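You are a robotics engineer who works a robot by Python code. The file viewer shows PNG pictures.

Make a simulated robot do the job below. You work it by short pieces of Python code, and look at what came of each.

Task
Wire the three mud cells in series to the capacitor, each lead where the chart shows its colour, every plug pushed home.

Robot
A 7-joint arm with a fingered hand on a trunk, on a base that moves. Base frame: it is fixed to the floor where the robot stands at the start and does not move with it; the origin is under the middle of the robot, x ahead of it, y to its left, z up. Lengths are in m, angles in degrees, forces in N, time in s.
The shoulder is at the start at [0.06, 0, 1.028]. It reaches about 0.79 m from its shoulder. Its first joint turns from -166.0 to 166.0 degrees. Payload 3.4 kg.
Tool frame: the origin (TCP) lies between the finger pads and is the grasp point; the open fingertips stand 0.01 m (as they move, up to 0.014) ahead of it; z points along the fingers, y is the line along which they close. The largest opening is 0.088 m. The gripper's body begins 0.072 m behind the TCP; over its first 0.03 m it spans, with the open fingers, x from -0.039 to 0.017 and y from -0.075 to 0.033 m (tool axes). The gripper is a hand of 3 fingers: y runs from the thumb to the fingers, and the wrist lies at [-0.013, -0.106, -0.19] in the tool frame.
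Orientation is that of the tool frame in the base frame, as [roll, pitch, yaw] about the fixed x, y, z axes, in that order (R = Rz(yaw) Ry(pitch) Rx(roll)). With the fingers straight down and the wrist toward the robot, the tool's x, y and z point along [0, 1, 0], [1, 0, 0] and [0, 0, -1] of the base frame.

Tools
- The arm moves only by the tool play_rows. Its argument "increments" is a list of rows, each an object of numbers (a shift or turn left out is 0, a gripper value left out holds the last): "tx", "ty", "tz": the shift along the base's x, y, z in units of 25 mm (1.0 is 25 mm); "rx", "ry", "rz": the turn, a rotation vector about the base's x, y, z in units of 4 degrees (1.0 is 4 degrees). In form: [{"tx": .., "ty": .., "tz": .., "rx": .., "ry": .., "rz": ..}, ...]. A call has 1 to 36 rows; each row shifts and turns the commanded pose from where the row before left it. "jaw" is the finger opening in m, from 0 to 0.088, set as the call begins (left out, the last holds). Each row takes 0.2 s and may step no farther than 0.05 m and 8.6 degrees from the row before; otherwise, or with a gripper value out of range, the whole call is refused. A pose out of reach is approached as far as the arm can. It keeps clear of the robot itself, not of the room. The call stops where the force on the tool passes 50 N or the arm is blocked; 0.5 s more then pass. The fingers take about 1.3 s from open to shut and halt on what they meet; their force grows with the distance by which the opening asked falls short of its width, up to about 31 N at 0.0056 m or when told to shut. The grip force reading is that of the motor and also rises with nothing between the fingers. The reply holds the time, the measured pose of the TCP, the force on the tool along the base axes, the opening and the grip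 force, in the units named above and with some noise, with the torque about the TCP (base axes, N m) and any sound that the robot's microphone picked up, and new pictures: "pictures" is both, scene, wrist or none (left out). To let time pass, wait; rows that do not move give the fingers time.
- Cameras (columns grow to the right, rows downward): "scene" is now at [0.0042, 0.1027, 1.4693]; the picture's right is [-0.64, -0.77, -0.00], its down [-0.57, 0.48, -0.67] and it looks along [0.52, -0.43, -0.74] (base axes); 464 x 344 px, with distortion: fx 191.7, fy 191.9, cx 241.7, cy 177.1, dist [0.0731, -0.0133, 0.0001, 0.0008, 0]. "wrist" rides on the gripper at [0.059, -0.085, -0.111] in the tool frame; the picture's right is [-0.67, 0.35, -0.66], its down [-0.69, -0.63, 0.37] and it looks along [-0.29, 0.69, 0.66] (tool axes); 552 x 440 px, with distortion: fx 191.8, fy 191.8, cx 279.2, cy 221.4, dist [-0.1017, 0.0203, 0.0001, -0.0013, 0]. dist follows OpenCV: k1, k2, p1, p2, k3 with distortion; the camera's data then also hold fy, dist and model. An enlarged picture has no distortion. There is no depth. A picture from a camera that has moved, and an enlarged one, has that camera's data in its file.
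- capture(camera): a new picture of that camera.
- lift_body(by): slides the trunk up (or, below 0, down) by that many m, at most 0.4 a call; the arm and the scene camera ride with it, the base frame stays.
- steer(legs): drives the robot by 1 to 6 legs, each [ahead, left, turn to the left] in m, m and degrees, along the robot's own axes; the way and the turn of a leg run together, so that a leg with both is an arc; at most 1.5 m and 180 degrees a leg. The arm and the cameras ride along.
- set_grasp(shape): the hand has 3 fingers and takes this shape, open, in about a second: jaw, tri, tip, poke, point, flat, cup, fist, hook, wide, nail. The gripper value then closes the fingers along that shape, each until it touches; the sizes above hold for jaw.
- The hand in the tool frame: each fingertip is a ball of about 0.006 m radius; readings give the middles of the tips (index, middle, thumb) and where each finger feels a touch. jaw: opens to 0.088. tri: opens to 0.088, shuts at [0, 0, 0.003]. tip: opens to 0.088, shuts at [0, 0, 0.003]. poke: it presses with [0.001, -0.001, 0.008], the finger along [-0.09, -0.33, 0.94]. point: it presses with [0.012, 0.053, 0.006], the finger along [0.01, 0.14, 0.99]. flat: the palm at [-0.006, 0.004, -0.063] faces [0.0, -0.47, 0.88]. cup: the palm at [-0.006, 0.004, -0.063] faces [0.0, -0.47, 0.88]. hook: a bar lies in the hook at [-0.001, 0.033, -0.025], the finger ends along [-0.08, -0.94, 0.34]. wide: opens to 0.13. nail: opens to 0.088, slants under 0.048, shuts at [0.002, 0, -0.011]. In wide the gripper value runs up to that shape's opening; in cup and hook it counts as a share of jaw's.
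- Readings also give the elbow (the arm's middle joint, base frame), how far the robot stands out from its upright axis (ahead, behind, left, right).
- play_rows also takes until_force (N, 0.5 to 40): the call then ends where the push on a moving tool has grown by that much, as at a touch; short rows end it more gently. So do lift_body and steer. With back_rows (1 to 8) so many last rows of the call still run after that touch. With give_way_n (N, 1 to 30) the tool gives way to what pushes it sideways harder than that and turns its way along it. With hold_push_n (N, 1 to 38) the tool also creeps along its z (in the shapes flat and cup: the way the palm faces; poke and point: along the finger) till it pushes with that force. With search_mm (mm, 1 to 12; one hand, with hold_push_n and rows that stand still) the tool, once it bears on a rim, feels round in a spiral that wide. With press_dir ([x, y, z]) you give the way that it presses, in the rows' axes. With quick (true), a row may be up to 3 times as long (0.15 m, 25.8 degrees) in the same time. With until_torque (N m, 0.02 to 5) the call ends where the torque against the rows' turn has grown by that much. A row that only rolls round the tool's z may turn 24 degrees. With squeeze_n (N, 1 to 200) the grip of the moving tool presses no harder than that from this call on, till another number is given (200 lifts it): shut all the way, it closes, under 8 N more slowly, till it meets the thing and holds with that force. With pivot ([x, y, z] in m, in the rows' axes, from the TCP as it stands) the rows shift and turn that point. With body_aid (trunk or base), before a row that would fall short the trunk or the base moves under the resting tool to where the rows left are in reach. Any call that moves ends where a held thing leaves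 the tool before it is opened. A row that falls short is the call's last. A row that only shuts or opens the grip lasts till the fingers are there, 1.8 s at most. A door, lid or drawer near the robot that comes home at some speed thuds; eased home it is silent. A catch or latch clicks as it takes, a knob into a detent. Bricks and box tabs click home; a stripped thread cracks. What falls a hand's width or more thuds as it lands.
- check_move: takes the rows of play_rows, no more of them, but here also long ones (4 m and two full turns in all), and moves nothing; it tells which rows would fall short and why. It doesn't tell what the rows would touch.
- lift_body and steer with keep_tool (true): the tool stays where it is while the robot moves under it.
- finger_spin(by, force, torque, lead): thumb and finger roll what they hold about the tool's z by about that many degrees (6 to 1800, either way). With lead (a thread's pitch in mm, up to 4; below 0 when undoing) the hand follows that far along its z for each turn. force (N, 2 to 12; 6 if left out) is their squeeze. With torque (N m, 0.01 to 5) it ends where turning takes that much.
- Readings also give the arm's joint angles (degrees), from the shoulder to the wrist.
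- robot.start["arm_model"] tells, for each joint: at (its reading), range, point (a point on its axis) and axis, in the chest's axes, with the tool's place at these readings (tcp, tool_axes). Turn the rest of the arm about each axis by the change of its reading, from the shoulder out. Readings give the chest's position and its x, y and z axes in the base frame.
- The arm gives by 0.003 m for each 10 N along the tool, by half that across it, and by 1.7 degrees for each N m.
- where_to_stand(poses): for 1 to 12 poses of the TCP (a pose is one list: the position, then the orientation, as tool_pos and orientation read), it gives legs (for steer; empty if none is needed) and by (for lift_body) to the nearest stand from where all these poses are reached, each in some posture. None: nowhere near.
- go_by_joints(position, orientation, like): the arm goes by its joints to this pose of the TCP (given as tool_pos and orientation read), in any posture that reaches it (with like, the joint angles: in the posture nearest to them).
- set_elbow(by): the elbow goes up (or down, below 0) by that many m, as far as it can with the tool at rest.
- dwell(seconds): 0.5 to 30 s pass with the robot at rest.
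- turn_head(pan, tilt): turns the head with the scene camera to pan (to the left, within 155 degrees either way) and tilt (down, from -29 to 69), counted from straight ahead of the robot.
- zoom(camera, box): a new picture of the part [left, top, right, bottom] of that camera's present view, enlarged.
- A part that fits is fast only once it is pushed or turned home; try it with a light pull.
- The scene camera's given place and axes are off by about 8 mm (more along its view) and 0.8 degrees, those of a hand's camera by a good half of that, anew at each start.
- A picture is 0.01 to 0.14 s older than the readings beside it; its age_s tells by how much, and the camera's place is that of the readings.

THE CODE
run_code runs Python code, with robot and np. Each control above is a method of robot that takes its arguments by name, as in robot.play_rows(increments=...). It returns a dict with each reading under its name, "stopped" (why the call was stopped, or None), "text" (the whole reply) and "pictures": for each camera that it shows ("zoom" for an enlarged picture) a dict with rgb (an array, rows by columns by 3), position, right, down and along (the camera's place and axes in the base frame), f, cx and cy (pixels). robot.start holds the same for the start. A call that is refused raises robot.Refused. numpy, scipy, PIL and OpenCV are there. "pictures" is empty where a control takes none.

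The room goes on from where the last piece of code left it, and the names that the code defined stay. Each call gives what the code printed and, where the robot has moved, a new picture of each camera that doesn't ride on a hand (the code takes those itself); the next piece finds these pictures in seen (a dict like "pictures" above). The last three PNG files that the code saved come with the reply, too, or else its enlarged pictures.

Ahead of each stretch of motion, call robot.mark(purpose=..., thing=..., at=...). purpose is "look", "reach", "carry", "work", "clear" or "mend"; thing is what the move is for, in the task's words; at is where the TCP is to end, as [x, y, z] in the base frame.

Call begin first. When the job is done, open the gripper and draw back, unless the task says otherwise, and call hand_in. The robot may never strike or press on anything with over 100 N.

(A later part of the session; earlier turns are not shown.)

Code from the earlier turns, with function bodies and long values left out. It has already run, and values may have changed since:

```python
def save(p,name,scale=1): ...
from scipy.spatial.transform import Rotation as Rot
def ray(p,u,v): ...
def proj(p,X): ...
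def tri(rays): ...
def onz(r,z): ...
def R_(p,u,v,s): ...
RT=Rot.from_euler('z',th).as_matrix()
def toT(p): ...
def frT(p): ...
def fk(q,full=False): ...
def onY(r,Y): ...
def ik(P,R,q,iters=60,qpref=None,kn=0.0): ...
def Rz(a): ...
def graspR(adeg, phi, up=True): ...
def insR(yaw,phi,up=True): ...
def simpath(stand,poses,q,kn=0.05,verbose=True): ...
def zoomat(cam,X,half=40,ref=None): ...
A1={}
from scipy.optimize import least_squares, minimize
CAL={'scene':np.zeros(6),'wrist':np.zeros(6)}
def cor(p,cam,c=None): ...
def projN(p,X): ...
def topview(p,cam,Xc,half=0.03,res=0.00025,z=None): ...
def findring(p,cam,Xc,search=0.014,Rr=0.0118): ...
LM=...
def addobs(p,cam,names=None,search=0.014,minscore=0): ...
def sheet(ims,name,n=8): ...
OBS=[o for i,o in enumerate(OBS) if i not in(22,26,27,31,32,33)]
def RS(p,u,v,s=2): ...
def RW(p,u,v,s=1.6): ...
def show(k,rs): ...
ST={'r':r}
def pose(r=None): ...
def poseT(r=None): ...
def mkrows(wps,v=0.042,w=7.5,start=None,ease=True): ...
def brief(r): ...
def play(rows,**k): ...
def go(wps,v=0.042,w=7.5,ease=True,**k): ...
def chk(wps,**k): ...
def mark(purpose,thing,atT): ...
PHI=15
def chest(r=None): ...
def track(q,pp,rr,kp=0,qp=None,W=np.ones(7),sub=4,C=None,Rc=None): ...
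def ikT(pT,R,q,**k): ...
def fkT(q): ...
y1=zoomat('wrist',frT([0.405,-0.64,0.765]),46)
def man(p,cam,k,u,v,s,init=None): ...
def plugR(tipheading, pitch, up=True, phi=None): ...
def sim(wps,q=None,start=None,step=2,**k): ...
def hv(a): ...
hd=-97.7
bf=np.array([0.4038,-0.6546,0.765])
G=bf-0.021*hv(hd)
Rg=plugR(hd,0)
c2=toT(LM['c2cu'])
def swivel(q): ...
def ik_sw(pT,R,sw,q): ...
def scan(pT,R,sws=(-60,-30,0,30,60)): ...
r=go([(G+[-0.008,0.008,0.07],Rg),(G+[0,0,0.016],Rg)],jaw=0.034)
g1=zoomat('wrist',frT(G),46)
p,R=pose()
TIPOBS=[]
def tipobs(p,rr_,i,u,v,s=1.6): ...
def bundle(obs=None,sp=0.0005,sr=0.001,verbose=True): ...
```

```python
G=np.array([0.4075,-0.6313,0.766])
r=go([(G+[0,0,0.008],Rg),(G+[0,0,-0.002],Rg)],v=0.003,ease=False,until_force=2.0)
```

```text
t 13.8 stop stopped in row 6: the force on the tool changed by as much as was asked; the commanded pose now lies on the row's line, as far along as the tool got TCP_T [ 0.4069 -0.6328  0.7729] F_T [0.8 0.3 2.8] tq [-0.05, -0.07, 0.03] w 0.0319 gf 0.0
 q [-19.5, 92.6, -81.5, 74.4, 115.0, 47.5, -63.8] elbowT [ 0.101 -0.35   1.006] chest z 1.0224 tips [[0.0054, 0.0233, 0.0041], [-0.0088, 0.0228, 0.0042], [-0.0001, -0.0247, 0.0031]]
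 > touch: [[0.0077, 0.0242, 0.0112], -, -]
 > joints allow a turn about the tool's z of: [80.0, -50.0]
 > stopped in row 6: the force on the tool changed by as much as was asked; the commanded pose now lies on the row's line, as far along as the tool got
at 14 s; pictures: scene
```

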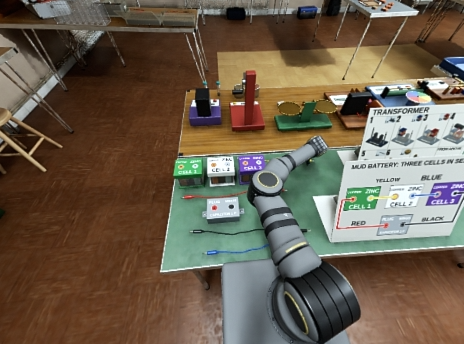

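```python
r=play([{}],jaw=0.0)
g2=zoomat('wrist',frT(G),46);save(g2,'a.png',1.6)
```

```text
t 15.9 stop None TCP_T [ 0.4075 -0.634   0.7765] F_T [-1.6  0.8 12.5] tq [0.06, 0.02, -0.04] w 0.0012 gf 22.9
 q [-19.5, 92.4, -81.9, 74.4, 114.6, 47.7, -63.4] elbowT [ 0.102 -0.348  1.005] chest z 1.0236 tips [[0.0055, 0.0046, 0.0038], [-0.0098, -0.0005, -0.0002], [-0.0017, -0.0018, 0.0003]]
 > mean force: [0.38, -0.16, 3.46]
 > touch: [[0.0056, 0.0035, 0.0064], -, [0.001, -0.0045, 0.0058]]
 > joints allow a turn about the tool's z of: [80.0, -50.0]
at 16 s; pictures: scene, a.png
```

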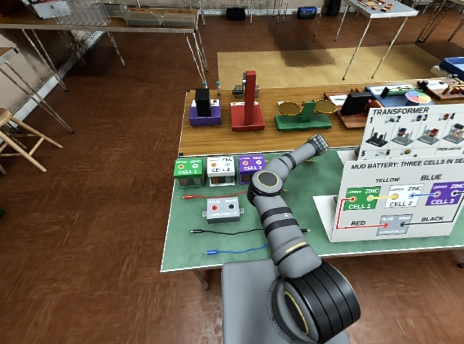

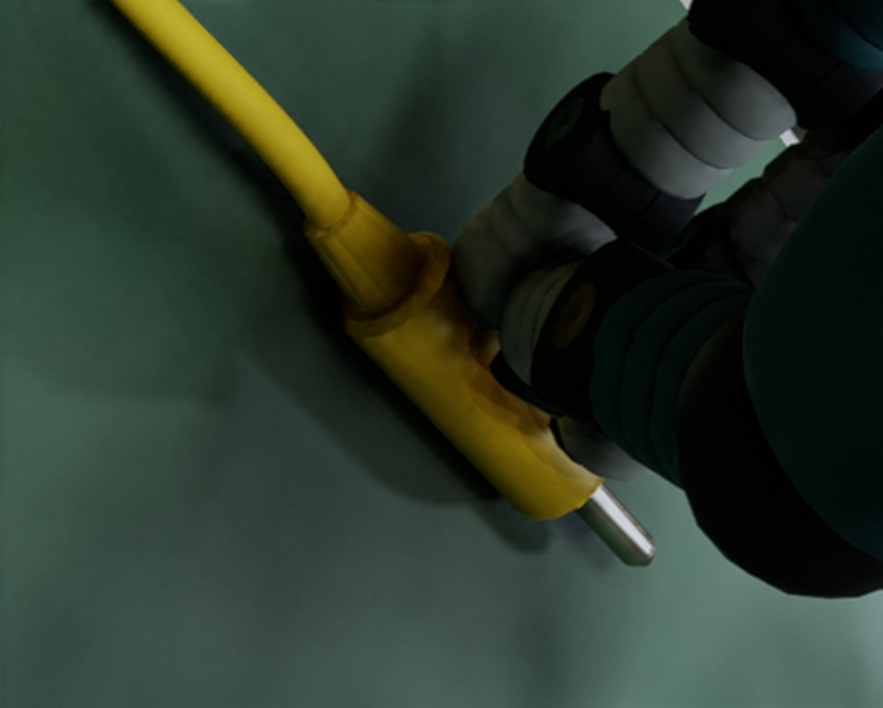

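```python
mark('mend','yellow lead, right plug',G+[0,0,0.02])
r=go([(G+[0,0,0.03],Rg)],v=0.012,jaw=0.03)
r=robot.set_grasp(shape='nail');ST['r']=r;brief(r)
g3=zoomat('wrist',frT(G+[0,0,0.015]),90);save(g3,'a.png',1.6)
```

```text
t 18.3 stop None TCP_T [ 0.405  -0.6306  0.7911] F_T [-0.6 -0.  -0.6] tq [0.0, -0.03, 0.02] w 0.0314 gf 0.1
 q [-19.8, 90.4, -82.6, 74.8, 111.8, 49.8, -62.6] elbowT [ 0.102 -0.351  1.018] chest z 1.0228 tips [[0.0049, 0.0213, 0.0028], [-0.0088, 0.0221, 0.0026], [-0.0012, -0.0222, 0.002]]
 > joints allow a turn about the tool's z of: [80.0, -50.0]
t 19.2 stop None TCP_T [ 0.4049 -0.6304  0.791 ] F_T [-0.3 -0.3  0.4] tq [0.02, -0.01, -0.01] w 0.0786 gf 0.1
 q [-19.8, 90.4, -82.6, 74.9, 111.8, 49.8, -62.6] elbowT [ 0.102 -0.351  1.018] chest z 1.0228 tips [[0.0009, 0.0495, 0.0024], [-0.0079, -0.0027, -0.0362], [-0.0001, -0.0489, 0.0023]]
at 20 s; pictures: scene, a.png
```

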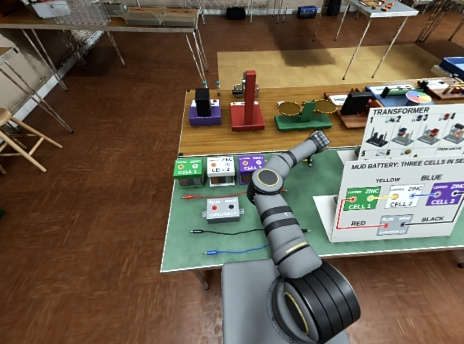

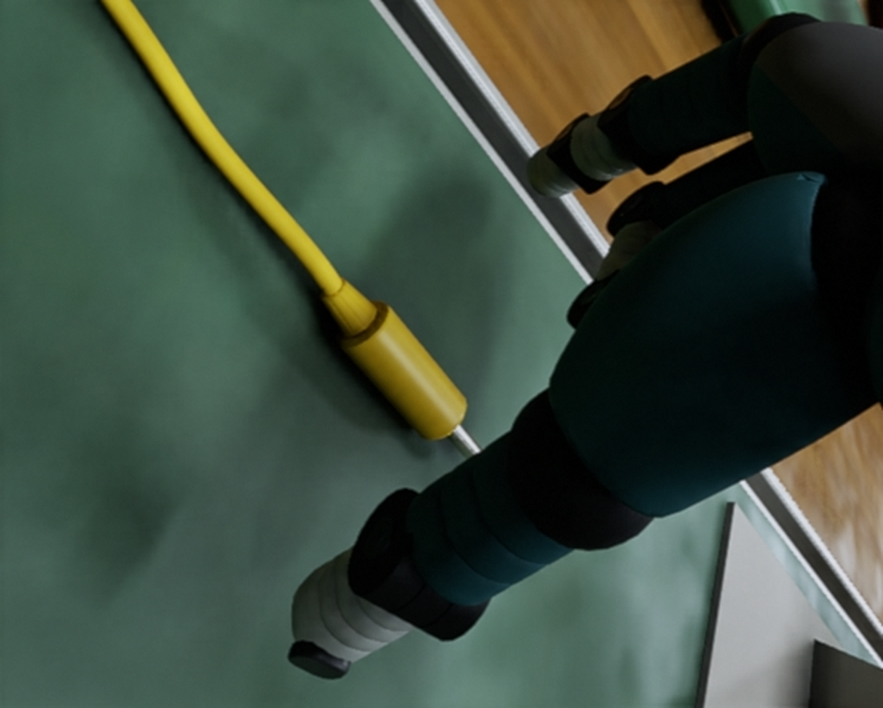

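```python
ZP=0.766;ZT=0.760
for k,uv in {'bf':(443,419),'bb':(365,325),'sr':(334,289)}.items():print(k,toT(onz(RW(g3,*uv),ZP)))
r=go([((0.4065,-0.631,0.783),Rg)],v=0.002,jaw=0.024,ease=False)
g3=zoomat('wrist',frT(G+[0,0,0.01]),46);save(g3,'a.png',1.6)
p,R=poseT()
for t in r['fingertips']:print('tip',p+R@t,projN(cor(g3,'wrist'),frT(p+R@t))*1.6)
```

```text
bf [ 0.4056 -0.6516  0.766 ]
bb [ 0.4088 -0.623   0.766 ]
sr [ 0.4098 -0.6129  0.766 ]
t 23.9 stop None TCP_T [ 0.4078 -0.6308  0.7826] F_T [ 0.2 -0.2 -0.5] tq [-0.02, -0.01, 0.01] w 0.0232 gf 0.0
 q [-19.7, 91.1, -81.8, 74.6, 112.6, 48.3, -62.6] elbowT [ 0.1   -0.349  1.013] chest z 1.0228 tips [[0.0031, 0.0127, -0.0118], [-0.007, -0.0032, -0.0404], [0.0016, -0.0176, -0.0117]]
 > joints allow a turn about the tool's z of: [80.0, -50.0]
tip [ 0.4212 -0.6266  0.7932] [617.6801 186.4379]
tip [ 0.4051 -0.6268  0.8234] [903.7055 313.2922]
tip [ 0.391  -0.6238  0.7935] [499.6358 477.1224]
at 24 s; pictures: scene, a.png
```

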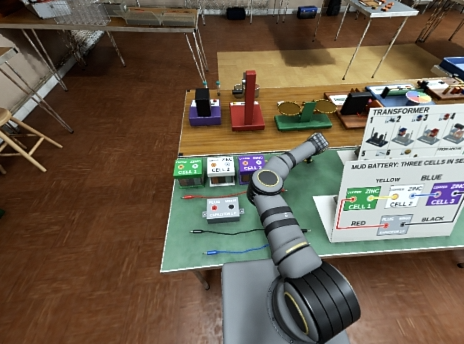

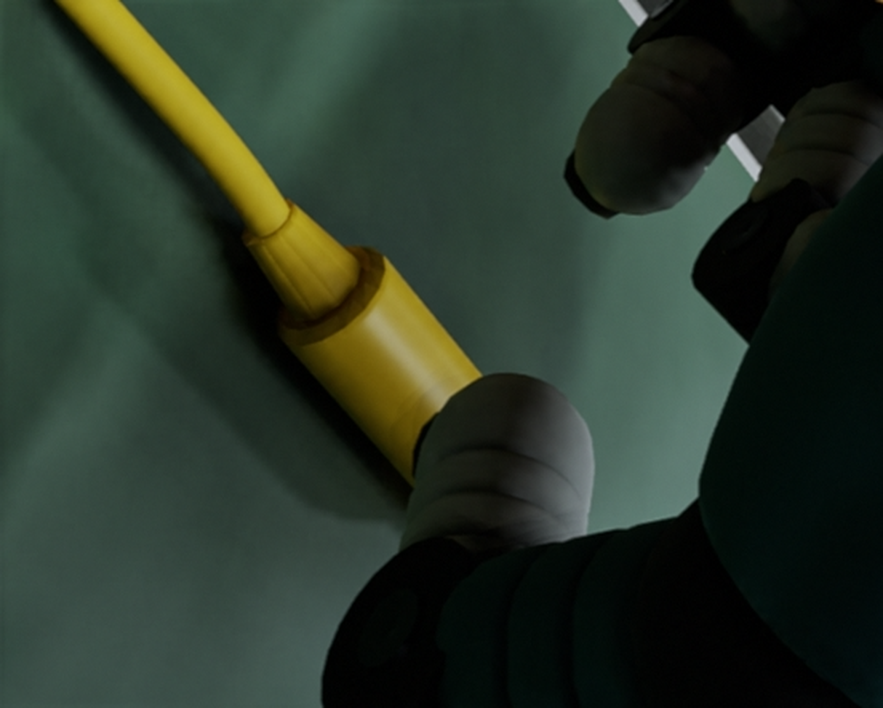

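```python
def pinch(r=None):
    r=r or ST['r'];t=np.array(r['fingertips']);return (t[0]+t[2])/2
PM=pinch();hd=-96.5;Rg=plugR(hd,0)
Gp=np.array([0.4077,-0.633,ZP])
tc=Gp-Rg@PM
r=go([(tc+[0,0,0.008],Rg)],v=0.008,ease=False)
r=go([(tc+[0,0,-0.004],Rg)],v=0.002,ease=False,until_force=3.0)
p,R=poseT();print([p+R@t for t in r['fingertips']])
g3=zoomat('wrist',frT(Gp),46);save(g3,'a.png',1.6)
```

```text
t 25.0 stop None TCP_T [ 0.4098 -0.6369  0.7637] F_T [ 0.1 -0.3 -0.3] tq [0.03, 0.01, -0.01] w 0.0236 gf 0.1
 q [-17.0, 92.5, -80.0, 71.4, 114.4, 47.0, -65.2] elbowT [ 0.107 -0.36   1.005] chest z 1.0228 tips [[0.0016, 0.0187, -0.0099], [-0.007, -0.0032, -0.0404], [0.0016, -0.0176, -0.0117]]
 > joints allow a turn about the tool's z of: [80.0, -50.0]
t 26.9 stop stopped in row 7: the force on the tool changed by as much as was asked; the commanded pose now lies on the row's line, as far along as the tool got TCP_T [ 0.4092 -0.6394  0.7568] F_T [-0.1 -1.2  2.1] tq [-0.01, -0.01, 0.02] w 0.0243 gf 0.1
 q [-16.5, 93.0, -79.2, 71.0, 115.0, 46.2, -65.8] elbowT [ 0.108 -0.363  1.004] chest z 1.0227 tips [[0.002, 0.0181, -0.0113], [-0.007, -0.0032, -0.0404], [0.0016, -0.0176, -0.0117]]
 > touch: [[0.0052, 0.0147, -0.0054], -, -]
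 > joints allow a turn about the tool's z of: [80.0, -50.0]
 > stopped in row 7: the force on the tool changed by as much as was asked; the commanded pose now lies on the row's line, as far along as the tool got
[array([ 0.4277, -0.6366,  0.7672]), array([ 0.4064, -0.6354,  0.7976]), array([ 0.3922, -0.6329,  0.7677])]
at 27 s; pictures: scene, a.png
```

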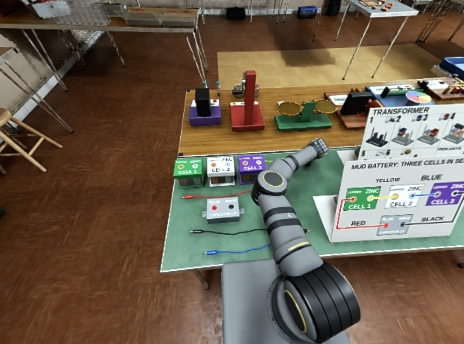

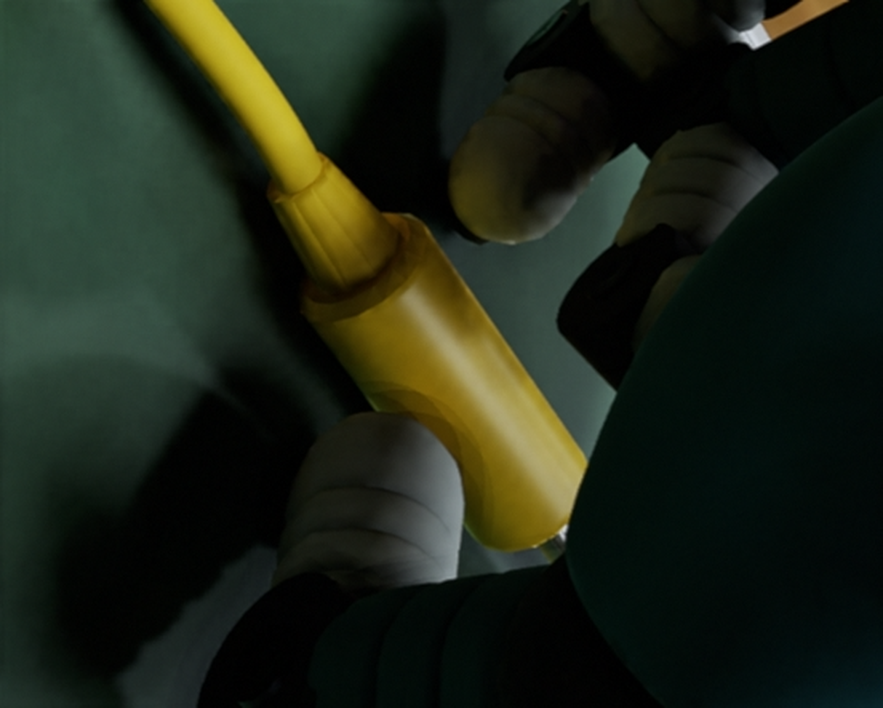

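```python
r=play([{}],jaw=0.0,squeeze_n=8,hold_push_n=3)
p,R=poseT();print([p+R@t for t in r['fingertips']])
g3=zoomat('wrist',frT(Gp),46);save(g3,'a.png',1.6)
```

```text
t 29.2 stop None TCP_T [ 0.4097 -0.6397  0.7563] F_T [ 0.8 -0.6  3.9] tq [0.02, -0.02, -0.03] w 0.0077 gf 7.9
 q [-16.3, 93.0, -79.1, 70.7, 114.9, 46.1, -65.8] elbowT [ 0.107 -0.364  1.003] chest z 1.0228 tips [[0.0036, 0.0066, -0.0113], [-0.0062, -0.0024, -0.0478], [0.0021, -0.0125, -0.0114]]
 > touch: [[0.0026, 0.0054, -0.0086], -, [0.0027, -0.0081, -0.0125]]
 > joints allow a turn about the tool's z of: [80.0, -50.0]
[array([ 0.417 , -0.6341,  0.7663]), array([ 0.408 , -0.6332,  0.8041]), array([ 0.3978, -0.6334,  0.7668])]
at 29 s; pictures: scene, a.png
```

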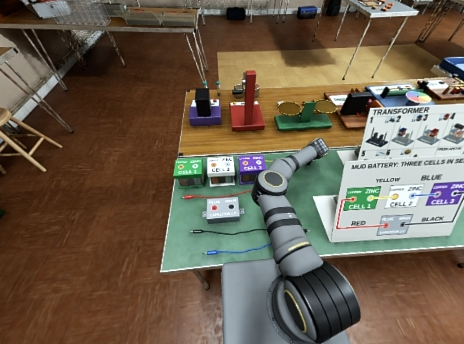

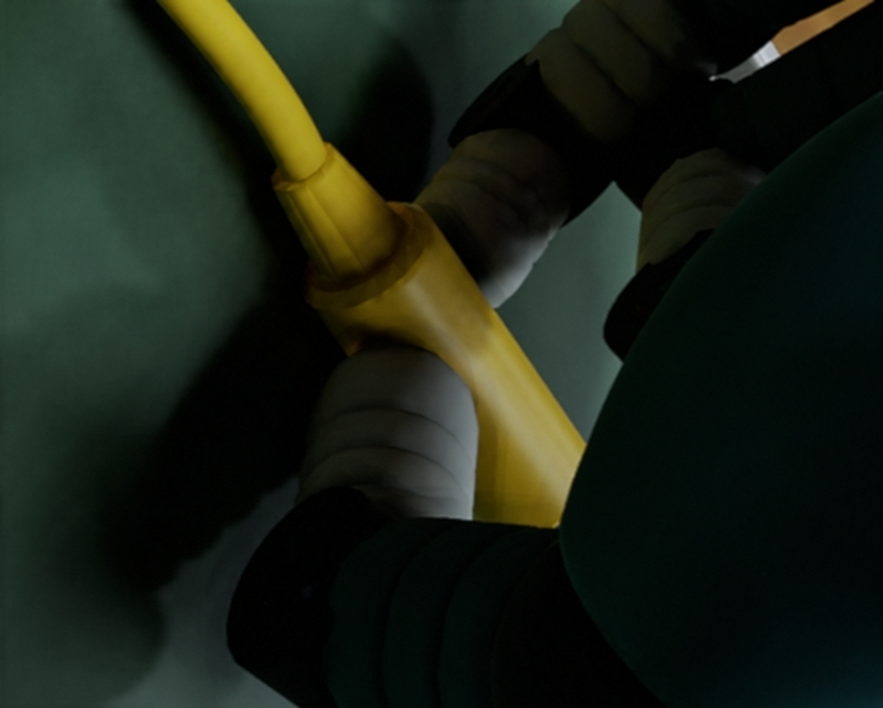

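```python
mark('carry','yellow lead, first plug to cell 2 copper',c2+[0,0,0.02])
p,R=poseT()
r=go([(p+[0,0,0.04],R)],v=0.008,ease=False,squeeze_n=16)
p,R=poseT();print([p+R@t for t in r['fingertips']])
g3=zoomat('wrist',frT(p+R@pinch()),46);save(g3,'a.png',1.6)
s3=zoomat('scene',frT(p+R@pinch()),39);save(s3,'b.png',2)
```

```text
t 31.1 stop None TCP_T [ 0.4089 -0.6399  0.7953] F_T [0.4 0.3 0.3] tq [-0.03, 0.01, 0.02] w 0.0062 gf 7.3
 q [-17.5, 88.7, -81.0, 73.0, 110.9, 49.1, -64.7] elbowT [ 0.104 -0.358  1.024] chest z 1.0228 tips [[0.0023, 0.0073, -0.0102], [-0.0073, -0.0019, -0.0487], [0.0021, -0.0125, -0.0114]]
 > touch: [[0.0032, 0.0041, -0.0118], -, [0.0024, -0.0083, -0.0121]]
 > joints allow a turn about the tool's z of: [80.0, -50.0]
[array([ 0.4167, -0.6359,  0.8046]), array([ 0.4077, -0.6343,  0.8442]), array([ 0.3971, -0.6336,  0.8058])]
at 31 s; pictures: scene, a.png, b.png
```

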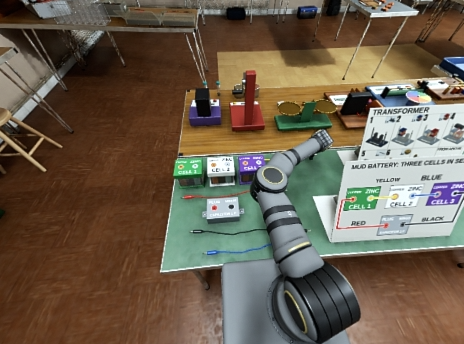

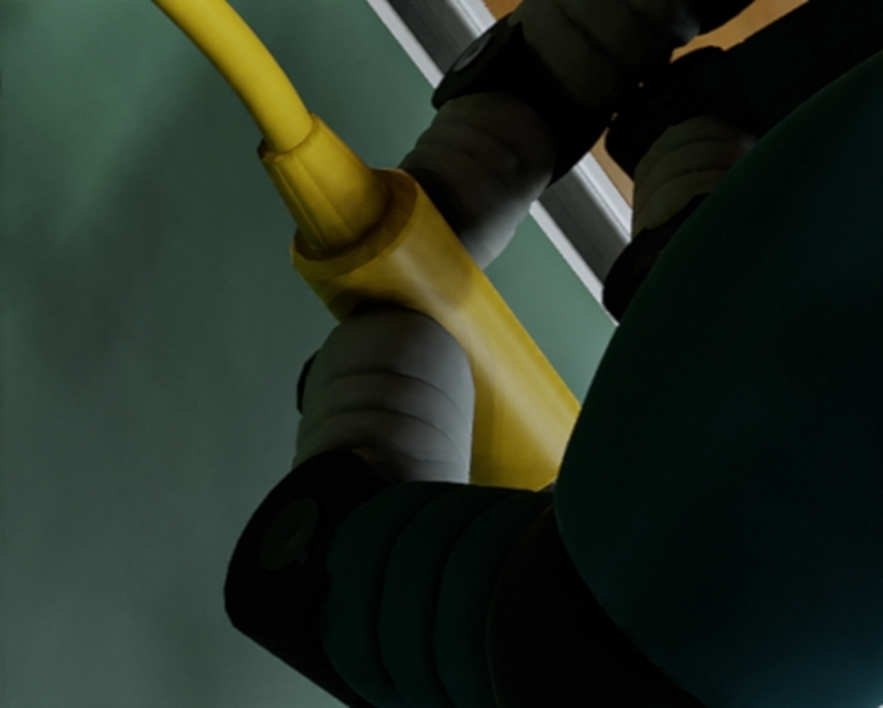

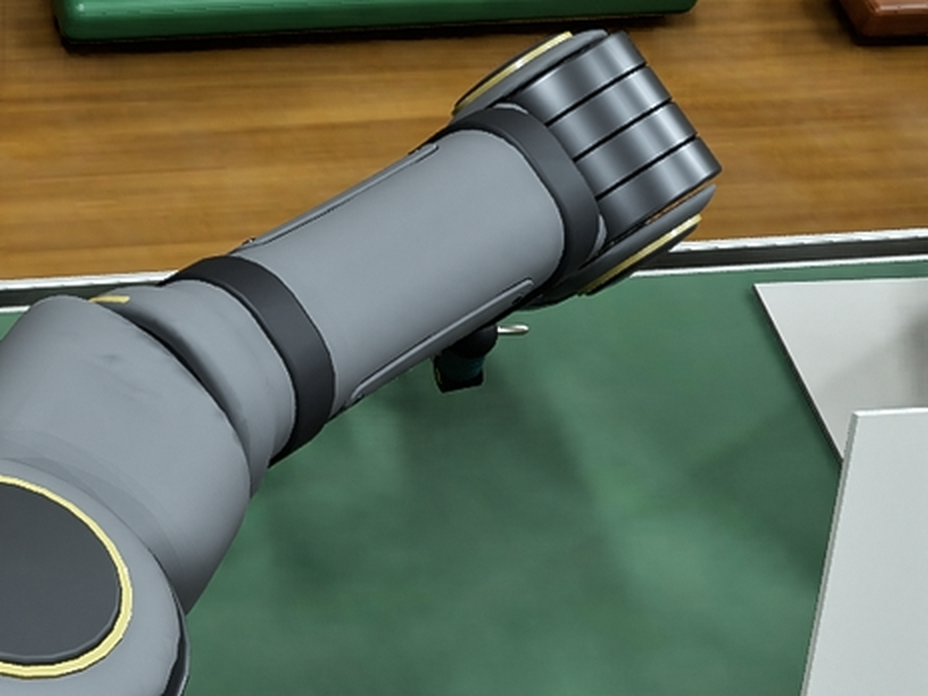

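```python
for h1,h2,pt in [(-130,-180,30),(-150,-190,30),(-160,-200,20),(-170,-210,10)]:
    plan=[((0.415,-0.57,0.97),plugR(h1,pt)),((0.36,-0.53,1.10),plugR(h2,90))]
    print(h1,h2,pt);sim(plan,step=3);chk(plan)
```

```text
-130 -180 30
0 [-18  87 -82  74 110  50 -62] tcp [ 0.41 -0.63  0.81] err 0 el [ 0.11 -0.35  1.03] wr [ 0.31 -0.59  1.  ]
3 [-23  78 -88  76  99  58 -34] tcp [ 0.41 -0.6   0.9 ] err 0 el [ 0.1  -0.34  1.08] wr [ 0.31 -0.57  1.09]
6 [-27  71 -93  79  95  63 -12] tcp [ 0.41 -0.57  0.97] err 0 el [ 0.08 -0.32  1.11] wr [ 0.29 -0.55  1.15]
9 [-37  67 -97  91  98  57   1] tcp [ 0.41 -0.55  1.03] err 0 el [ 0.06 -0.28  1.13] wr [ 0.25 -0.52  1.18]
12 [ -51   68 -103  106  106   46   11] tcp [ 0.39 -0.54  1.07] err 0 el [ 0.02 -0.24  1.13] wr [ 0.21 -0.48  1.17]
15 [ -64   72 -105  118  115   31   24] tcp [ 0.37 -0.53  1.1 ] err 0 el [-0.01 -0.2   1.11] wr [ 0.18 -0.44  1.15]
17 [ -68   74 -105  121  117   24   31] tcp [ 0.36 -0.53  1.1 ] err 0 el [-0.03 -0.19  1.1 ] wr [ 0.17 -0.42  1.14]
18 every row is in reach
fingertips at the last pose, as now bent (base frame): [[0.572, -0.635, 1.105], [0.538, -0.611, 1.106], [0.577, -0.616, 1.105]]
-150 -190 30
0 [-18  88 -82  74 110  49 -62] tcp [ 0.41 -0.64  0.8 ] err 0 el [ 0.11 -0.35  1.03] wr [ 0.31 -0.59  0.99]
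3 [-24  83 -87  76  98  53 -31] tcp [ 0.41 -0.61  0.87] err 0 el [ 0.1  -0.33  1.05] wr [ 0.31 -0.56  1.06]
6 [-27  79 -94  75  88  60  -1] tcp [ 0.41 -0.58  0.93] err 0 el [ 0.09 -0.32  1.07] wr [ 0.32 -0.53  1.12]
9 [ -32   77 -100   79   85   61   19] tcp [ 0.41 -0.57  0.98] err 0 el [ 0.08 -0.3   1.09] wr [ 0.3  -0.5   1.16]
12 [ -43   78 -105   93   89   54   32] tcp [ 0.41 -0.55  1.03] err 0 el [ 0.06 -0.25  1.09] wr [ 0.26 -0.47  1.17]
15 [ -55   83 -109  107   95   43   45] tcp [ 0.39 -0.54  1.07] err 0 el [ 0.02 -0.21  1.07] wr [ 0.22 -0.43  1.16]
18 [ -63   91 -111  115   93   34   68] tcp [ 0.36 -0.53  1.1 ] err 0 el [-0.   -0.18  1.03] wr [ 0.2  -0.4   1.14]
19 [ -64   93 -112  116   92   33   72] tcp [ 0.36 -0.53  1.1 ] err 0 el [-0.01 -0.18  1.02] wr [ 0.19 -0.39  1.14]
20 every row is in reach
fingertips at the last pose, as now bent (base frame): [[0.571, -0.633, 1.105], [0.542, -0.604, 1.106], [0.58, -0.616, 1.105]]
-160 -200 20
0 [-19  88 -82  74 109  49 -61] tcp [ 0.41 -0.64  0.8 ] err 0 el [ 0.11 -0.35  1.03] wr [ 0.31 -0.59  0.99]
3 [-24  86 -90  73  92  53 -23] tcp [ 0.41 -0.61  0.87] err 0 el [ 0.1  -0.33  1.04] wr [ 0.33 -0.54  1.05]
6 [ -24   84 -100   65   78   66   13] tcp [ 0.41 -0.59  0.93] err 0 el [ 0.1  -0.33  1.05] wr [ 0.35 -0.5   1.12]
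9 [ -25   82 -106   62   74   73   36] tcp [ 0.41 -0.57  0.98] err 0 el [ 0.09 -0.32  1.07] wr [ 0.35 -0.48  1.16]
12 [ -36   83 -111   76   76   69   50] tcp [ 0.41 -0.55  1.02] err 0 el [ 0.08 -0.28  1.07] wr [ 0.31 -0.45  1.18]
15 [ -48   90 -116   94   81   58   63] tcp [ 0.39 -0.54  1.06] err 0 el [ 0.05 -0.23  1.04] wr [ 0.26 -0.41  1.18]
18 [ -55  101 -120  106   82   49   84] tcp [ 0.37 -0.53  1.09] err 0 el [ 0.02 -0.21  0.99] wr [ 0.23 -0.38  1.15]
20 [ -57  106 -121  109   81   47   95] tcp [ 0.36 -0.53  1.1 ] err 0 el [ 0.01 -0.21  0.97] wr [ 0.22 -0.37  1.14]
21 every row is in reach
fingertips at the last pose, as now bent (base frame): [[0.572, -0.631, 1.105], [0.548, -0.597, 1.106], [0.583, -0.615, 1.105]]
-170 -210 10
0 [-19  88 -82  74 109  49 -61] tcp [ 0.41 -0.64  0.8 ] err 0 el [ 0.11 -0.35  1.03] wr [ 0.31 -0.58  0.99]
3 [-23  88 -92  70  88  54 -20] tcp [ 0.41 -0.61  0.86] err 0 el [ 0.1  -0.33  1.03] wr [ 0.34 -0.53  1.04]
6 [ -19   87 -103   53   73   71   18] tcp [ 0.41 -0.59  0.91] err 0 el [ 0.11 -0.35  1.04] wr [ 0.38 -0.49  1.1 ]
9 [  -9   82 -107   29   68   88   47] tcp [ 0.41 -0.58  0.96] err 0 el [ 0.11 -0.4   1.07] wr [ 0.4  -0.47  1.15]
12 [ -15   80 -111   38   67   89   61] tcp [ 0.41 -0.56  1.  ] err 0 el [ 0.1  -0.37  1.08] wr [ 0.39 -0.45  1.18]
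15 [ -31   85 -116   64   68   79   69] tcp [ 0.4  -0.55  1.03] err 0 el [ 0.09 -0.3   1.06] wr [ 0.34 -0.42  1.19]
18 [ -44   94 -122   85   71   68   81] tcp [ 0.39 -0.54  1.06] err 0 el [ 0.06 -0.24  1.02] wr [ 0.29 -0.38  1.18]
21 [ -50  106 -126   97   72   60  100] tcp [ 0.37 -0.53  1.09] err 0 el [ 0.04 -0.22  0.97] wr [ 0.26 -0.35  1.15]
23 [ -50  111 -128  100   71   59  110] tcp [ 0.36 -0.53  1.1 ] err 0 el [ 0.03 -0.23  0.95] wr [ 0.25 -0.34  1.14]
24 every row is in reach
fingertips at the last pose, as now bent (base frame): [[0.572, -0.629, 1.105], [0.554, -0.592, 1.106], [0.586, -0.616, 1.105]]
at 31 s; pictures: scene
```

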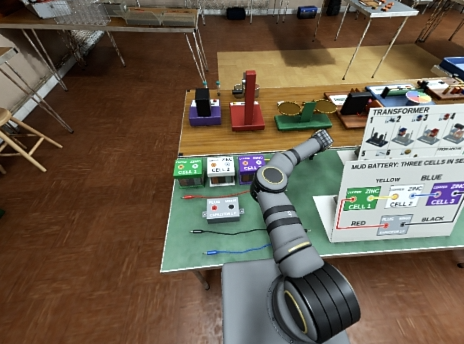

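```python
plan=[((0.42,-0.575,0.95),plugR(-120,12)),((0.39,-0.54,1.07),plugR(-150,28)),((0.31,-0.535,1.10),plugR(-165,42))]
sim(plan,step=3,v=0.035)
rows,_,_=mkrows(plan,v=0.035);c=robot.check_move(increments=rows);print(c['text'])
if c['text'].startswith('every'):
    r=play(rows,jaw=0.0,squeeze_n=16)
    p,R=poseT()
    g3=zoomat('wrist',frT(p+R@pinch()),60);save(g3,'a.png',1.6)
    s3=zoomat('scene',frT((0.35,-0.5,0.93)),80);save(s3,'b.png',2)
    w=robot.capture(camera='wrist')['pictures']['wrist'];save(w,'c.png',1.6)
```

```text
0 [-19  87 -82  74 109  50 -61] tcp [ 0.41 -0.63  0.81] err 0 el [ 0.11 -0.35  1.03] wr [ 0.31 -0.59  1.  ]
3 [-24  81 -90  73  95  58 -35] tcp [ 0.42 -0.59  0.9 ] err 0 el [ 0.1  -0.33  1.07] wr [ 0.32 -0.54  1.09]
6 [ -26   75 -100   68   84   68   -7] tcp [ 0.42 -0.56  0.99] err 0 el [ 0.09 -0.32  1.09] wr [ 0.32 -0.51  1.18]
9 [ -32   71 -109   71   78   75   17] tcp [ 0.39 -0.54  1.06] err 0 el [ 0.07 -0.3   1.12] wr [ 0.3  -0.48  1.25]
12 [ -48   72 -119   96   78   73   24] tcp [ 0.32 -0.54  1.1 ] err 0 el [ 0.04 -0.24  1.12] wr [ 0.21 -0.46  1.26]
13 [ -50   73 -121  100   78   73   24] tcp [ 0.31 -0.53  1.1 ] err 0 el [ 0.03 -0.23  1.12] wr [ 0.19 -0.46  1.26]
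every row is in reach
fingertips at the last pose, as now bent (base frame): [[0.532, -0.624, 1.11], [0.507, -0.612, 1.14], [0.532, -0.605, 1.111]]
t 34.6 stop None TCP_T [ 0.3099 -0.534   1.0984] F_T [-0.4  0.4  0.5] tq [-0.04, 0.01, -0.01] w 0.0056 gf 7.2
 q [-49.8, 73.3, -120.8, 99.6, 77.6, 72.8, 25.1] elbowT [ 0.027 -0.236  1.116] chest z 1.0222 tips [[0.0034, 0.0068, -0.0107], [-0.0073, -0.0019, -0.0487], [0.0032, -0.0119, -0.0119]]
 > touch: [[0.0032, 0.0033, -0.0102], -, [0.0029, -0.0077, -0.0105]]
 > joints allow a turn about the tool's z of: [80.0, -190.0]
at 38 s; pictures: scene, a.png, b.png, c.png
```

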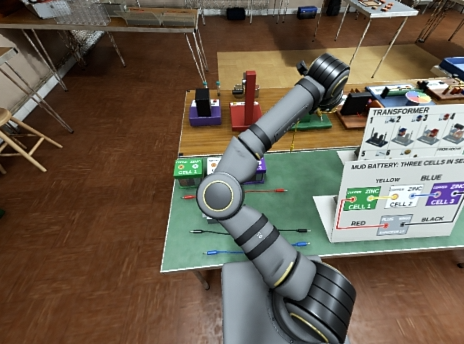

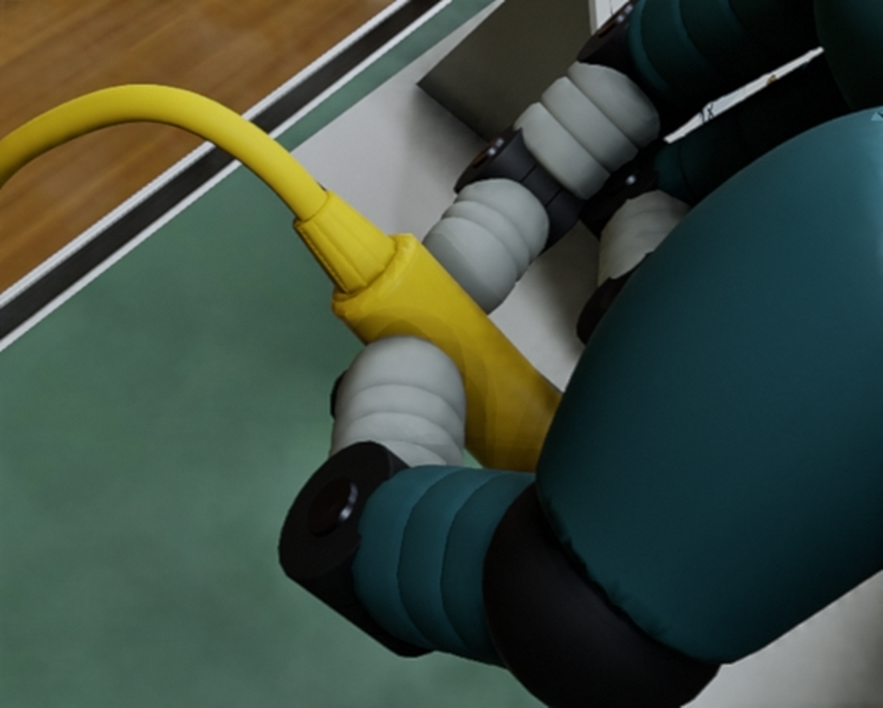

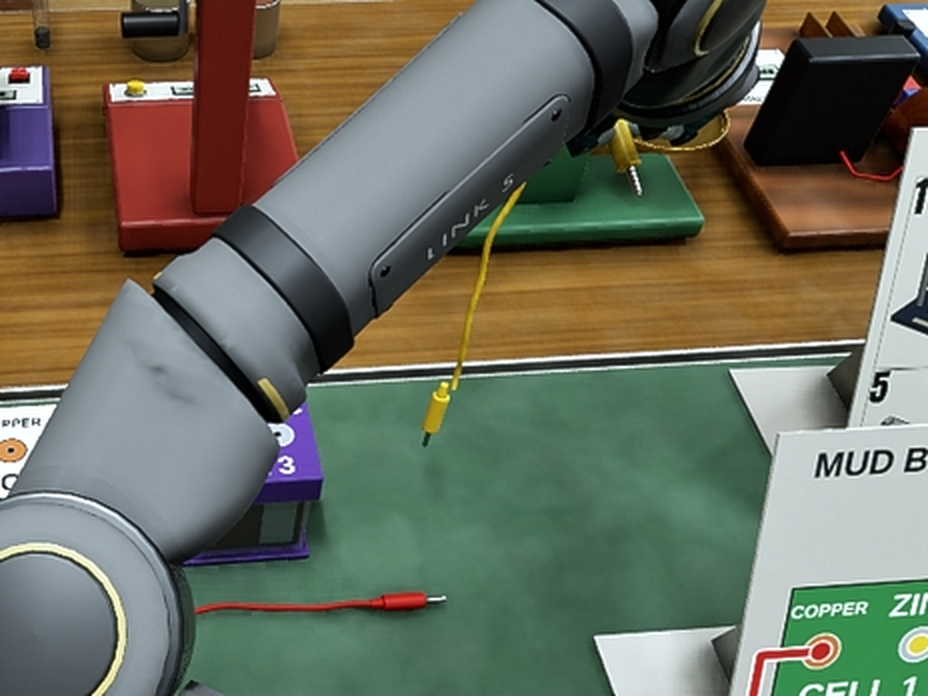

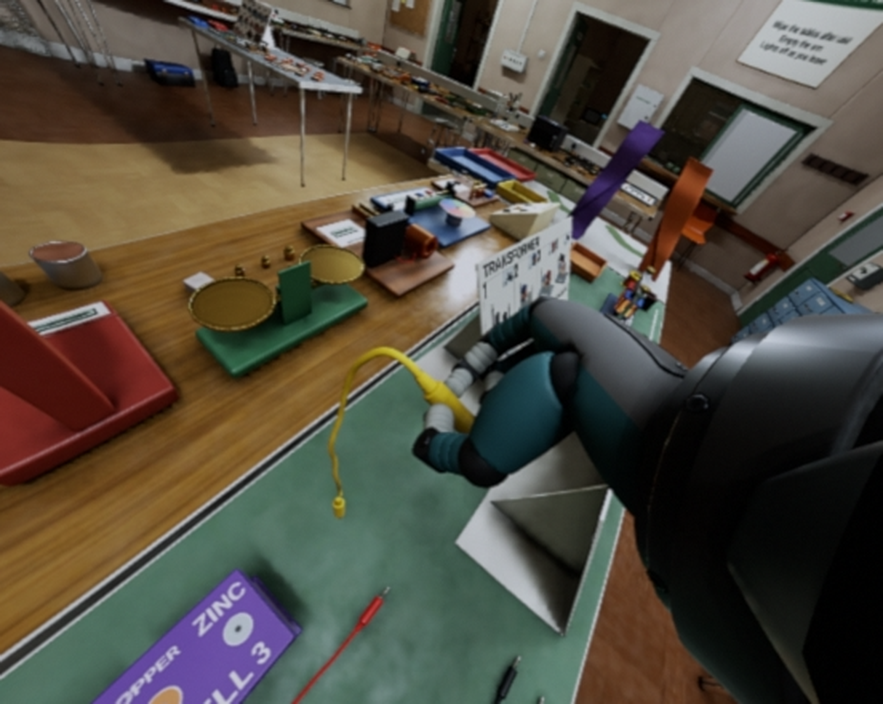

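```python
p,R=poseT()
s4=zoomat('scene',frT(p+R@pinch()),39);save(s4,'a.png',2)
g4=zoomat('wrist',frT(p+R@pinch()),60);save(g4,'b.png',1.6)
s5=zoomat('scene',frT((0.35,-0.5,0.93)),80);save(s5,'c.png',2)
print(show('tail',[RS(s3,425,446),RW(w,339,517)]))
```

```text
tail [ 0.3544 -0.5051  0.8112] [7.1, 7.1]
[ 0.5863 -0.6066  0.8112]
at 44 s; pictures: a.png, b.png, c.png
```

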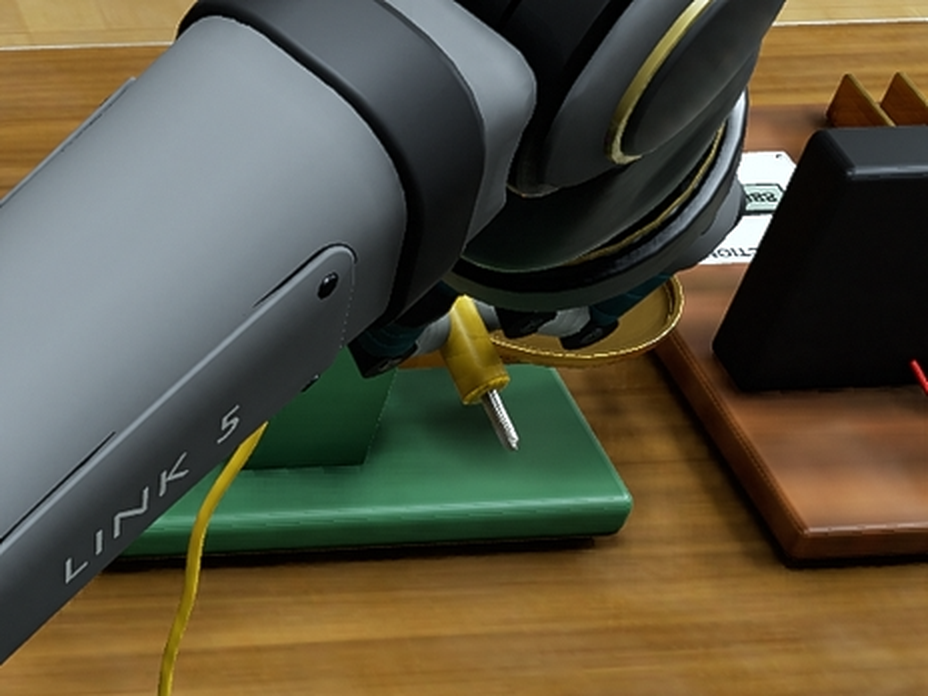

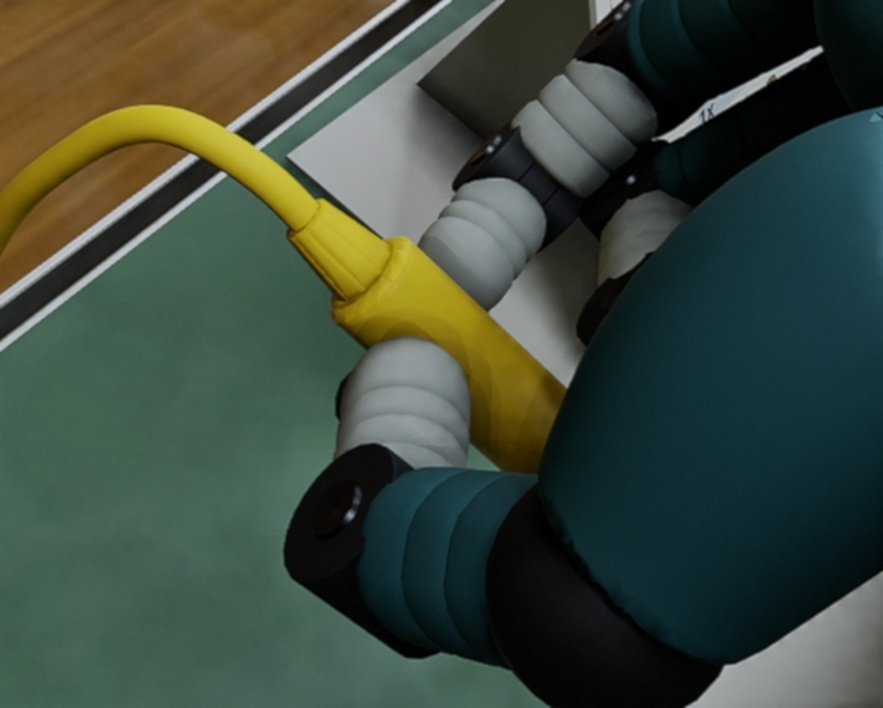

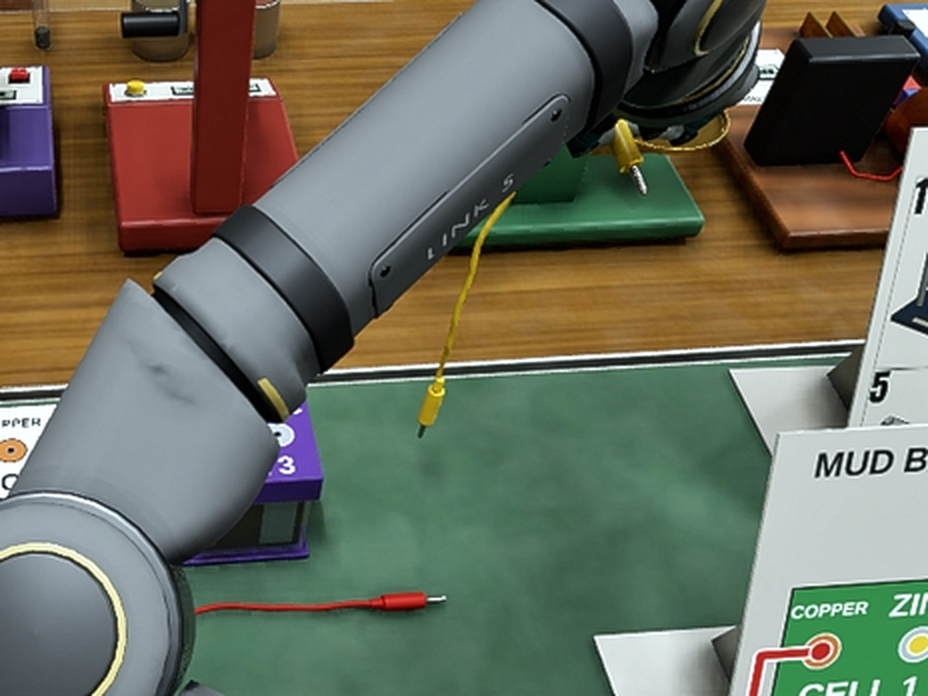

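```python
AXP={'sr':-0.010,'bb':0.0,'bf':0.030,'tip':0.0455}
def fitplug(obs,r=None,prior=True,sgn=-1):
    # obs: (picture,cam,point,u,v,scale); result in the tool frame
    r=r or ST['r'];P,R=pose(r);pm=pinch(r);cs=[(cor(p,c),c,k,np.array([(u+.5)/s-.5,(v+.5)/s-.5])) for p,c,k,u,v,s in obs]
    def unpack(x):
        a=np.array([sgn*np.cos(x[3])*np.cos(x[4]),np.sin(x[4]),np.sin(x[3])*np.cos(x[4])]);return x[:3],a
    def f(x):
        b,a=unpack(x);o=[]
        for q,c,k,uv in cs:
            X=P+R@(b+a*AXP[k]);dist=np.linalg.norm(X-q['position']);o+=list((projN(q,X)-uv)/q['f']*dist/(0.0003 if c=='wrist' else 0.001))
        if prior:
            d=pm-b;d=d-a*(d@a);o+=[d[1]/0.0007,d[0]/0.003,d[2]/0.003,x[4]/0.15]
        return o
    s=least_squares(f,np.r_[pm-sgn*np.array([0.01,0,0]),0.1,0],x_scale=[.001,.001,.001,.1,.1]);b,a=unpack(s.x)
    print('back',b,'axis',a,'phi',round(np.degrees(s.x[3]),1),'side',round(np.degrees(s.x[4]),1),'pinch from back',round((pm-b)@a,4),'off',(pm-b)-a*((pm-b)@a),'cost',round(2*s.cost,1),'| axis_T',RT.T@R@a,'tip_T',toT(P+R@(b+a*AXP['tip'])))
    return b,a
b_,a_=fitplug([(g4,'wrist','sr',303,217,1.6),(g4,'wrist','bb',368,282,1.6),(s4,'scene','tip',515,447,2),(s4,'scene','bf',487,390,2)])
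```

```text
back [ 0.0148 -0.0009 -0.0107] axis [-0.9988 -0.0004  0.0481] phi 2.8 side -0.0 pinch from back 0.0115 off [-0.0001 -0.0016 -0.0011] cost 14.9 | axis_T [-0.8411 -0.2218 -0.4933] tip_T [ 0.2795 -0.541   1.0922]
at 44 s; pictures: none, as the robot has not moved
```

```python
r=play([{}],jaw=0.0,squeeze_n=200)
p,R=poseT()
g4=zoomat('wrist',frT(p+R@pinch()),60);save(g4,'b.png',1.6)
```

```text
t 48.9 stop None TCP_T [ 0.31   -0.5339  1.0985] F_T [0.1 0.1 0.5] tq [0.02, 0.04, 0.01] w 0.0047 gf 14.0
 q [-49.8, 73.3, -120.8, 99.5, 77.5, 72.9, 25.0] elbowT [ 0.03  -0.234  1.118] chest z 1.0222 tips [[0.0034, 0.0068, -0.0107], [-0.0073, -0.0019, -0.0487], [0.0006, -0.012, -0.0106]]
 > mean force: [-0.07, -0.54, -0.29]
 > touch: [[0.0013, 0.0025, -0.0097], -, [0.0022, -0.0081, -0.0118]]
 > joints allow a turn about the tool's z of: [80.0, -190.0]
at 50 s; pictures: scene, b.png
```

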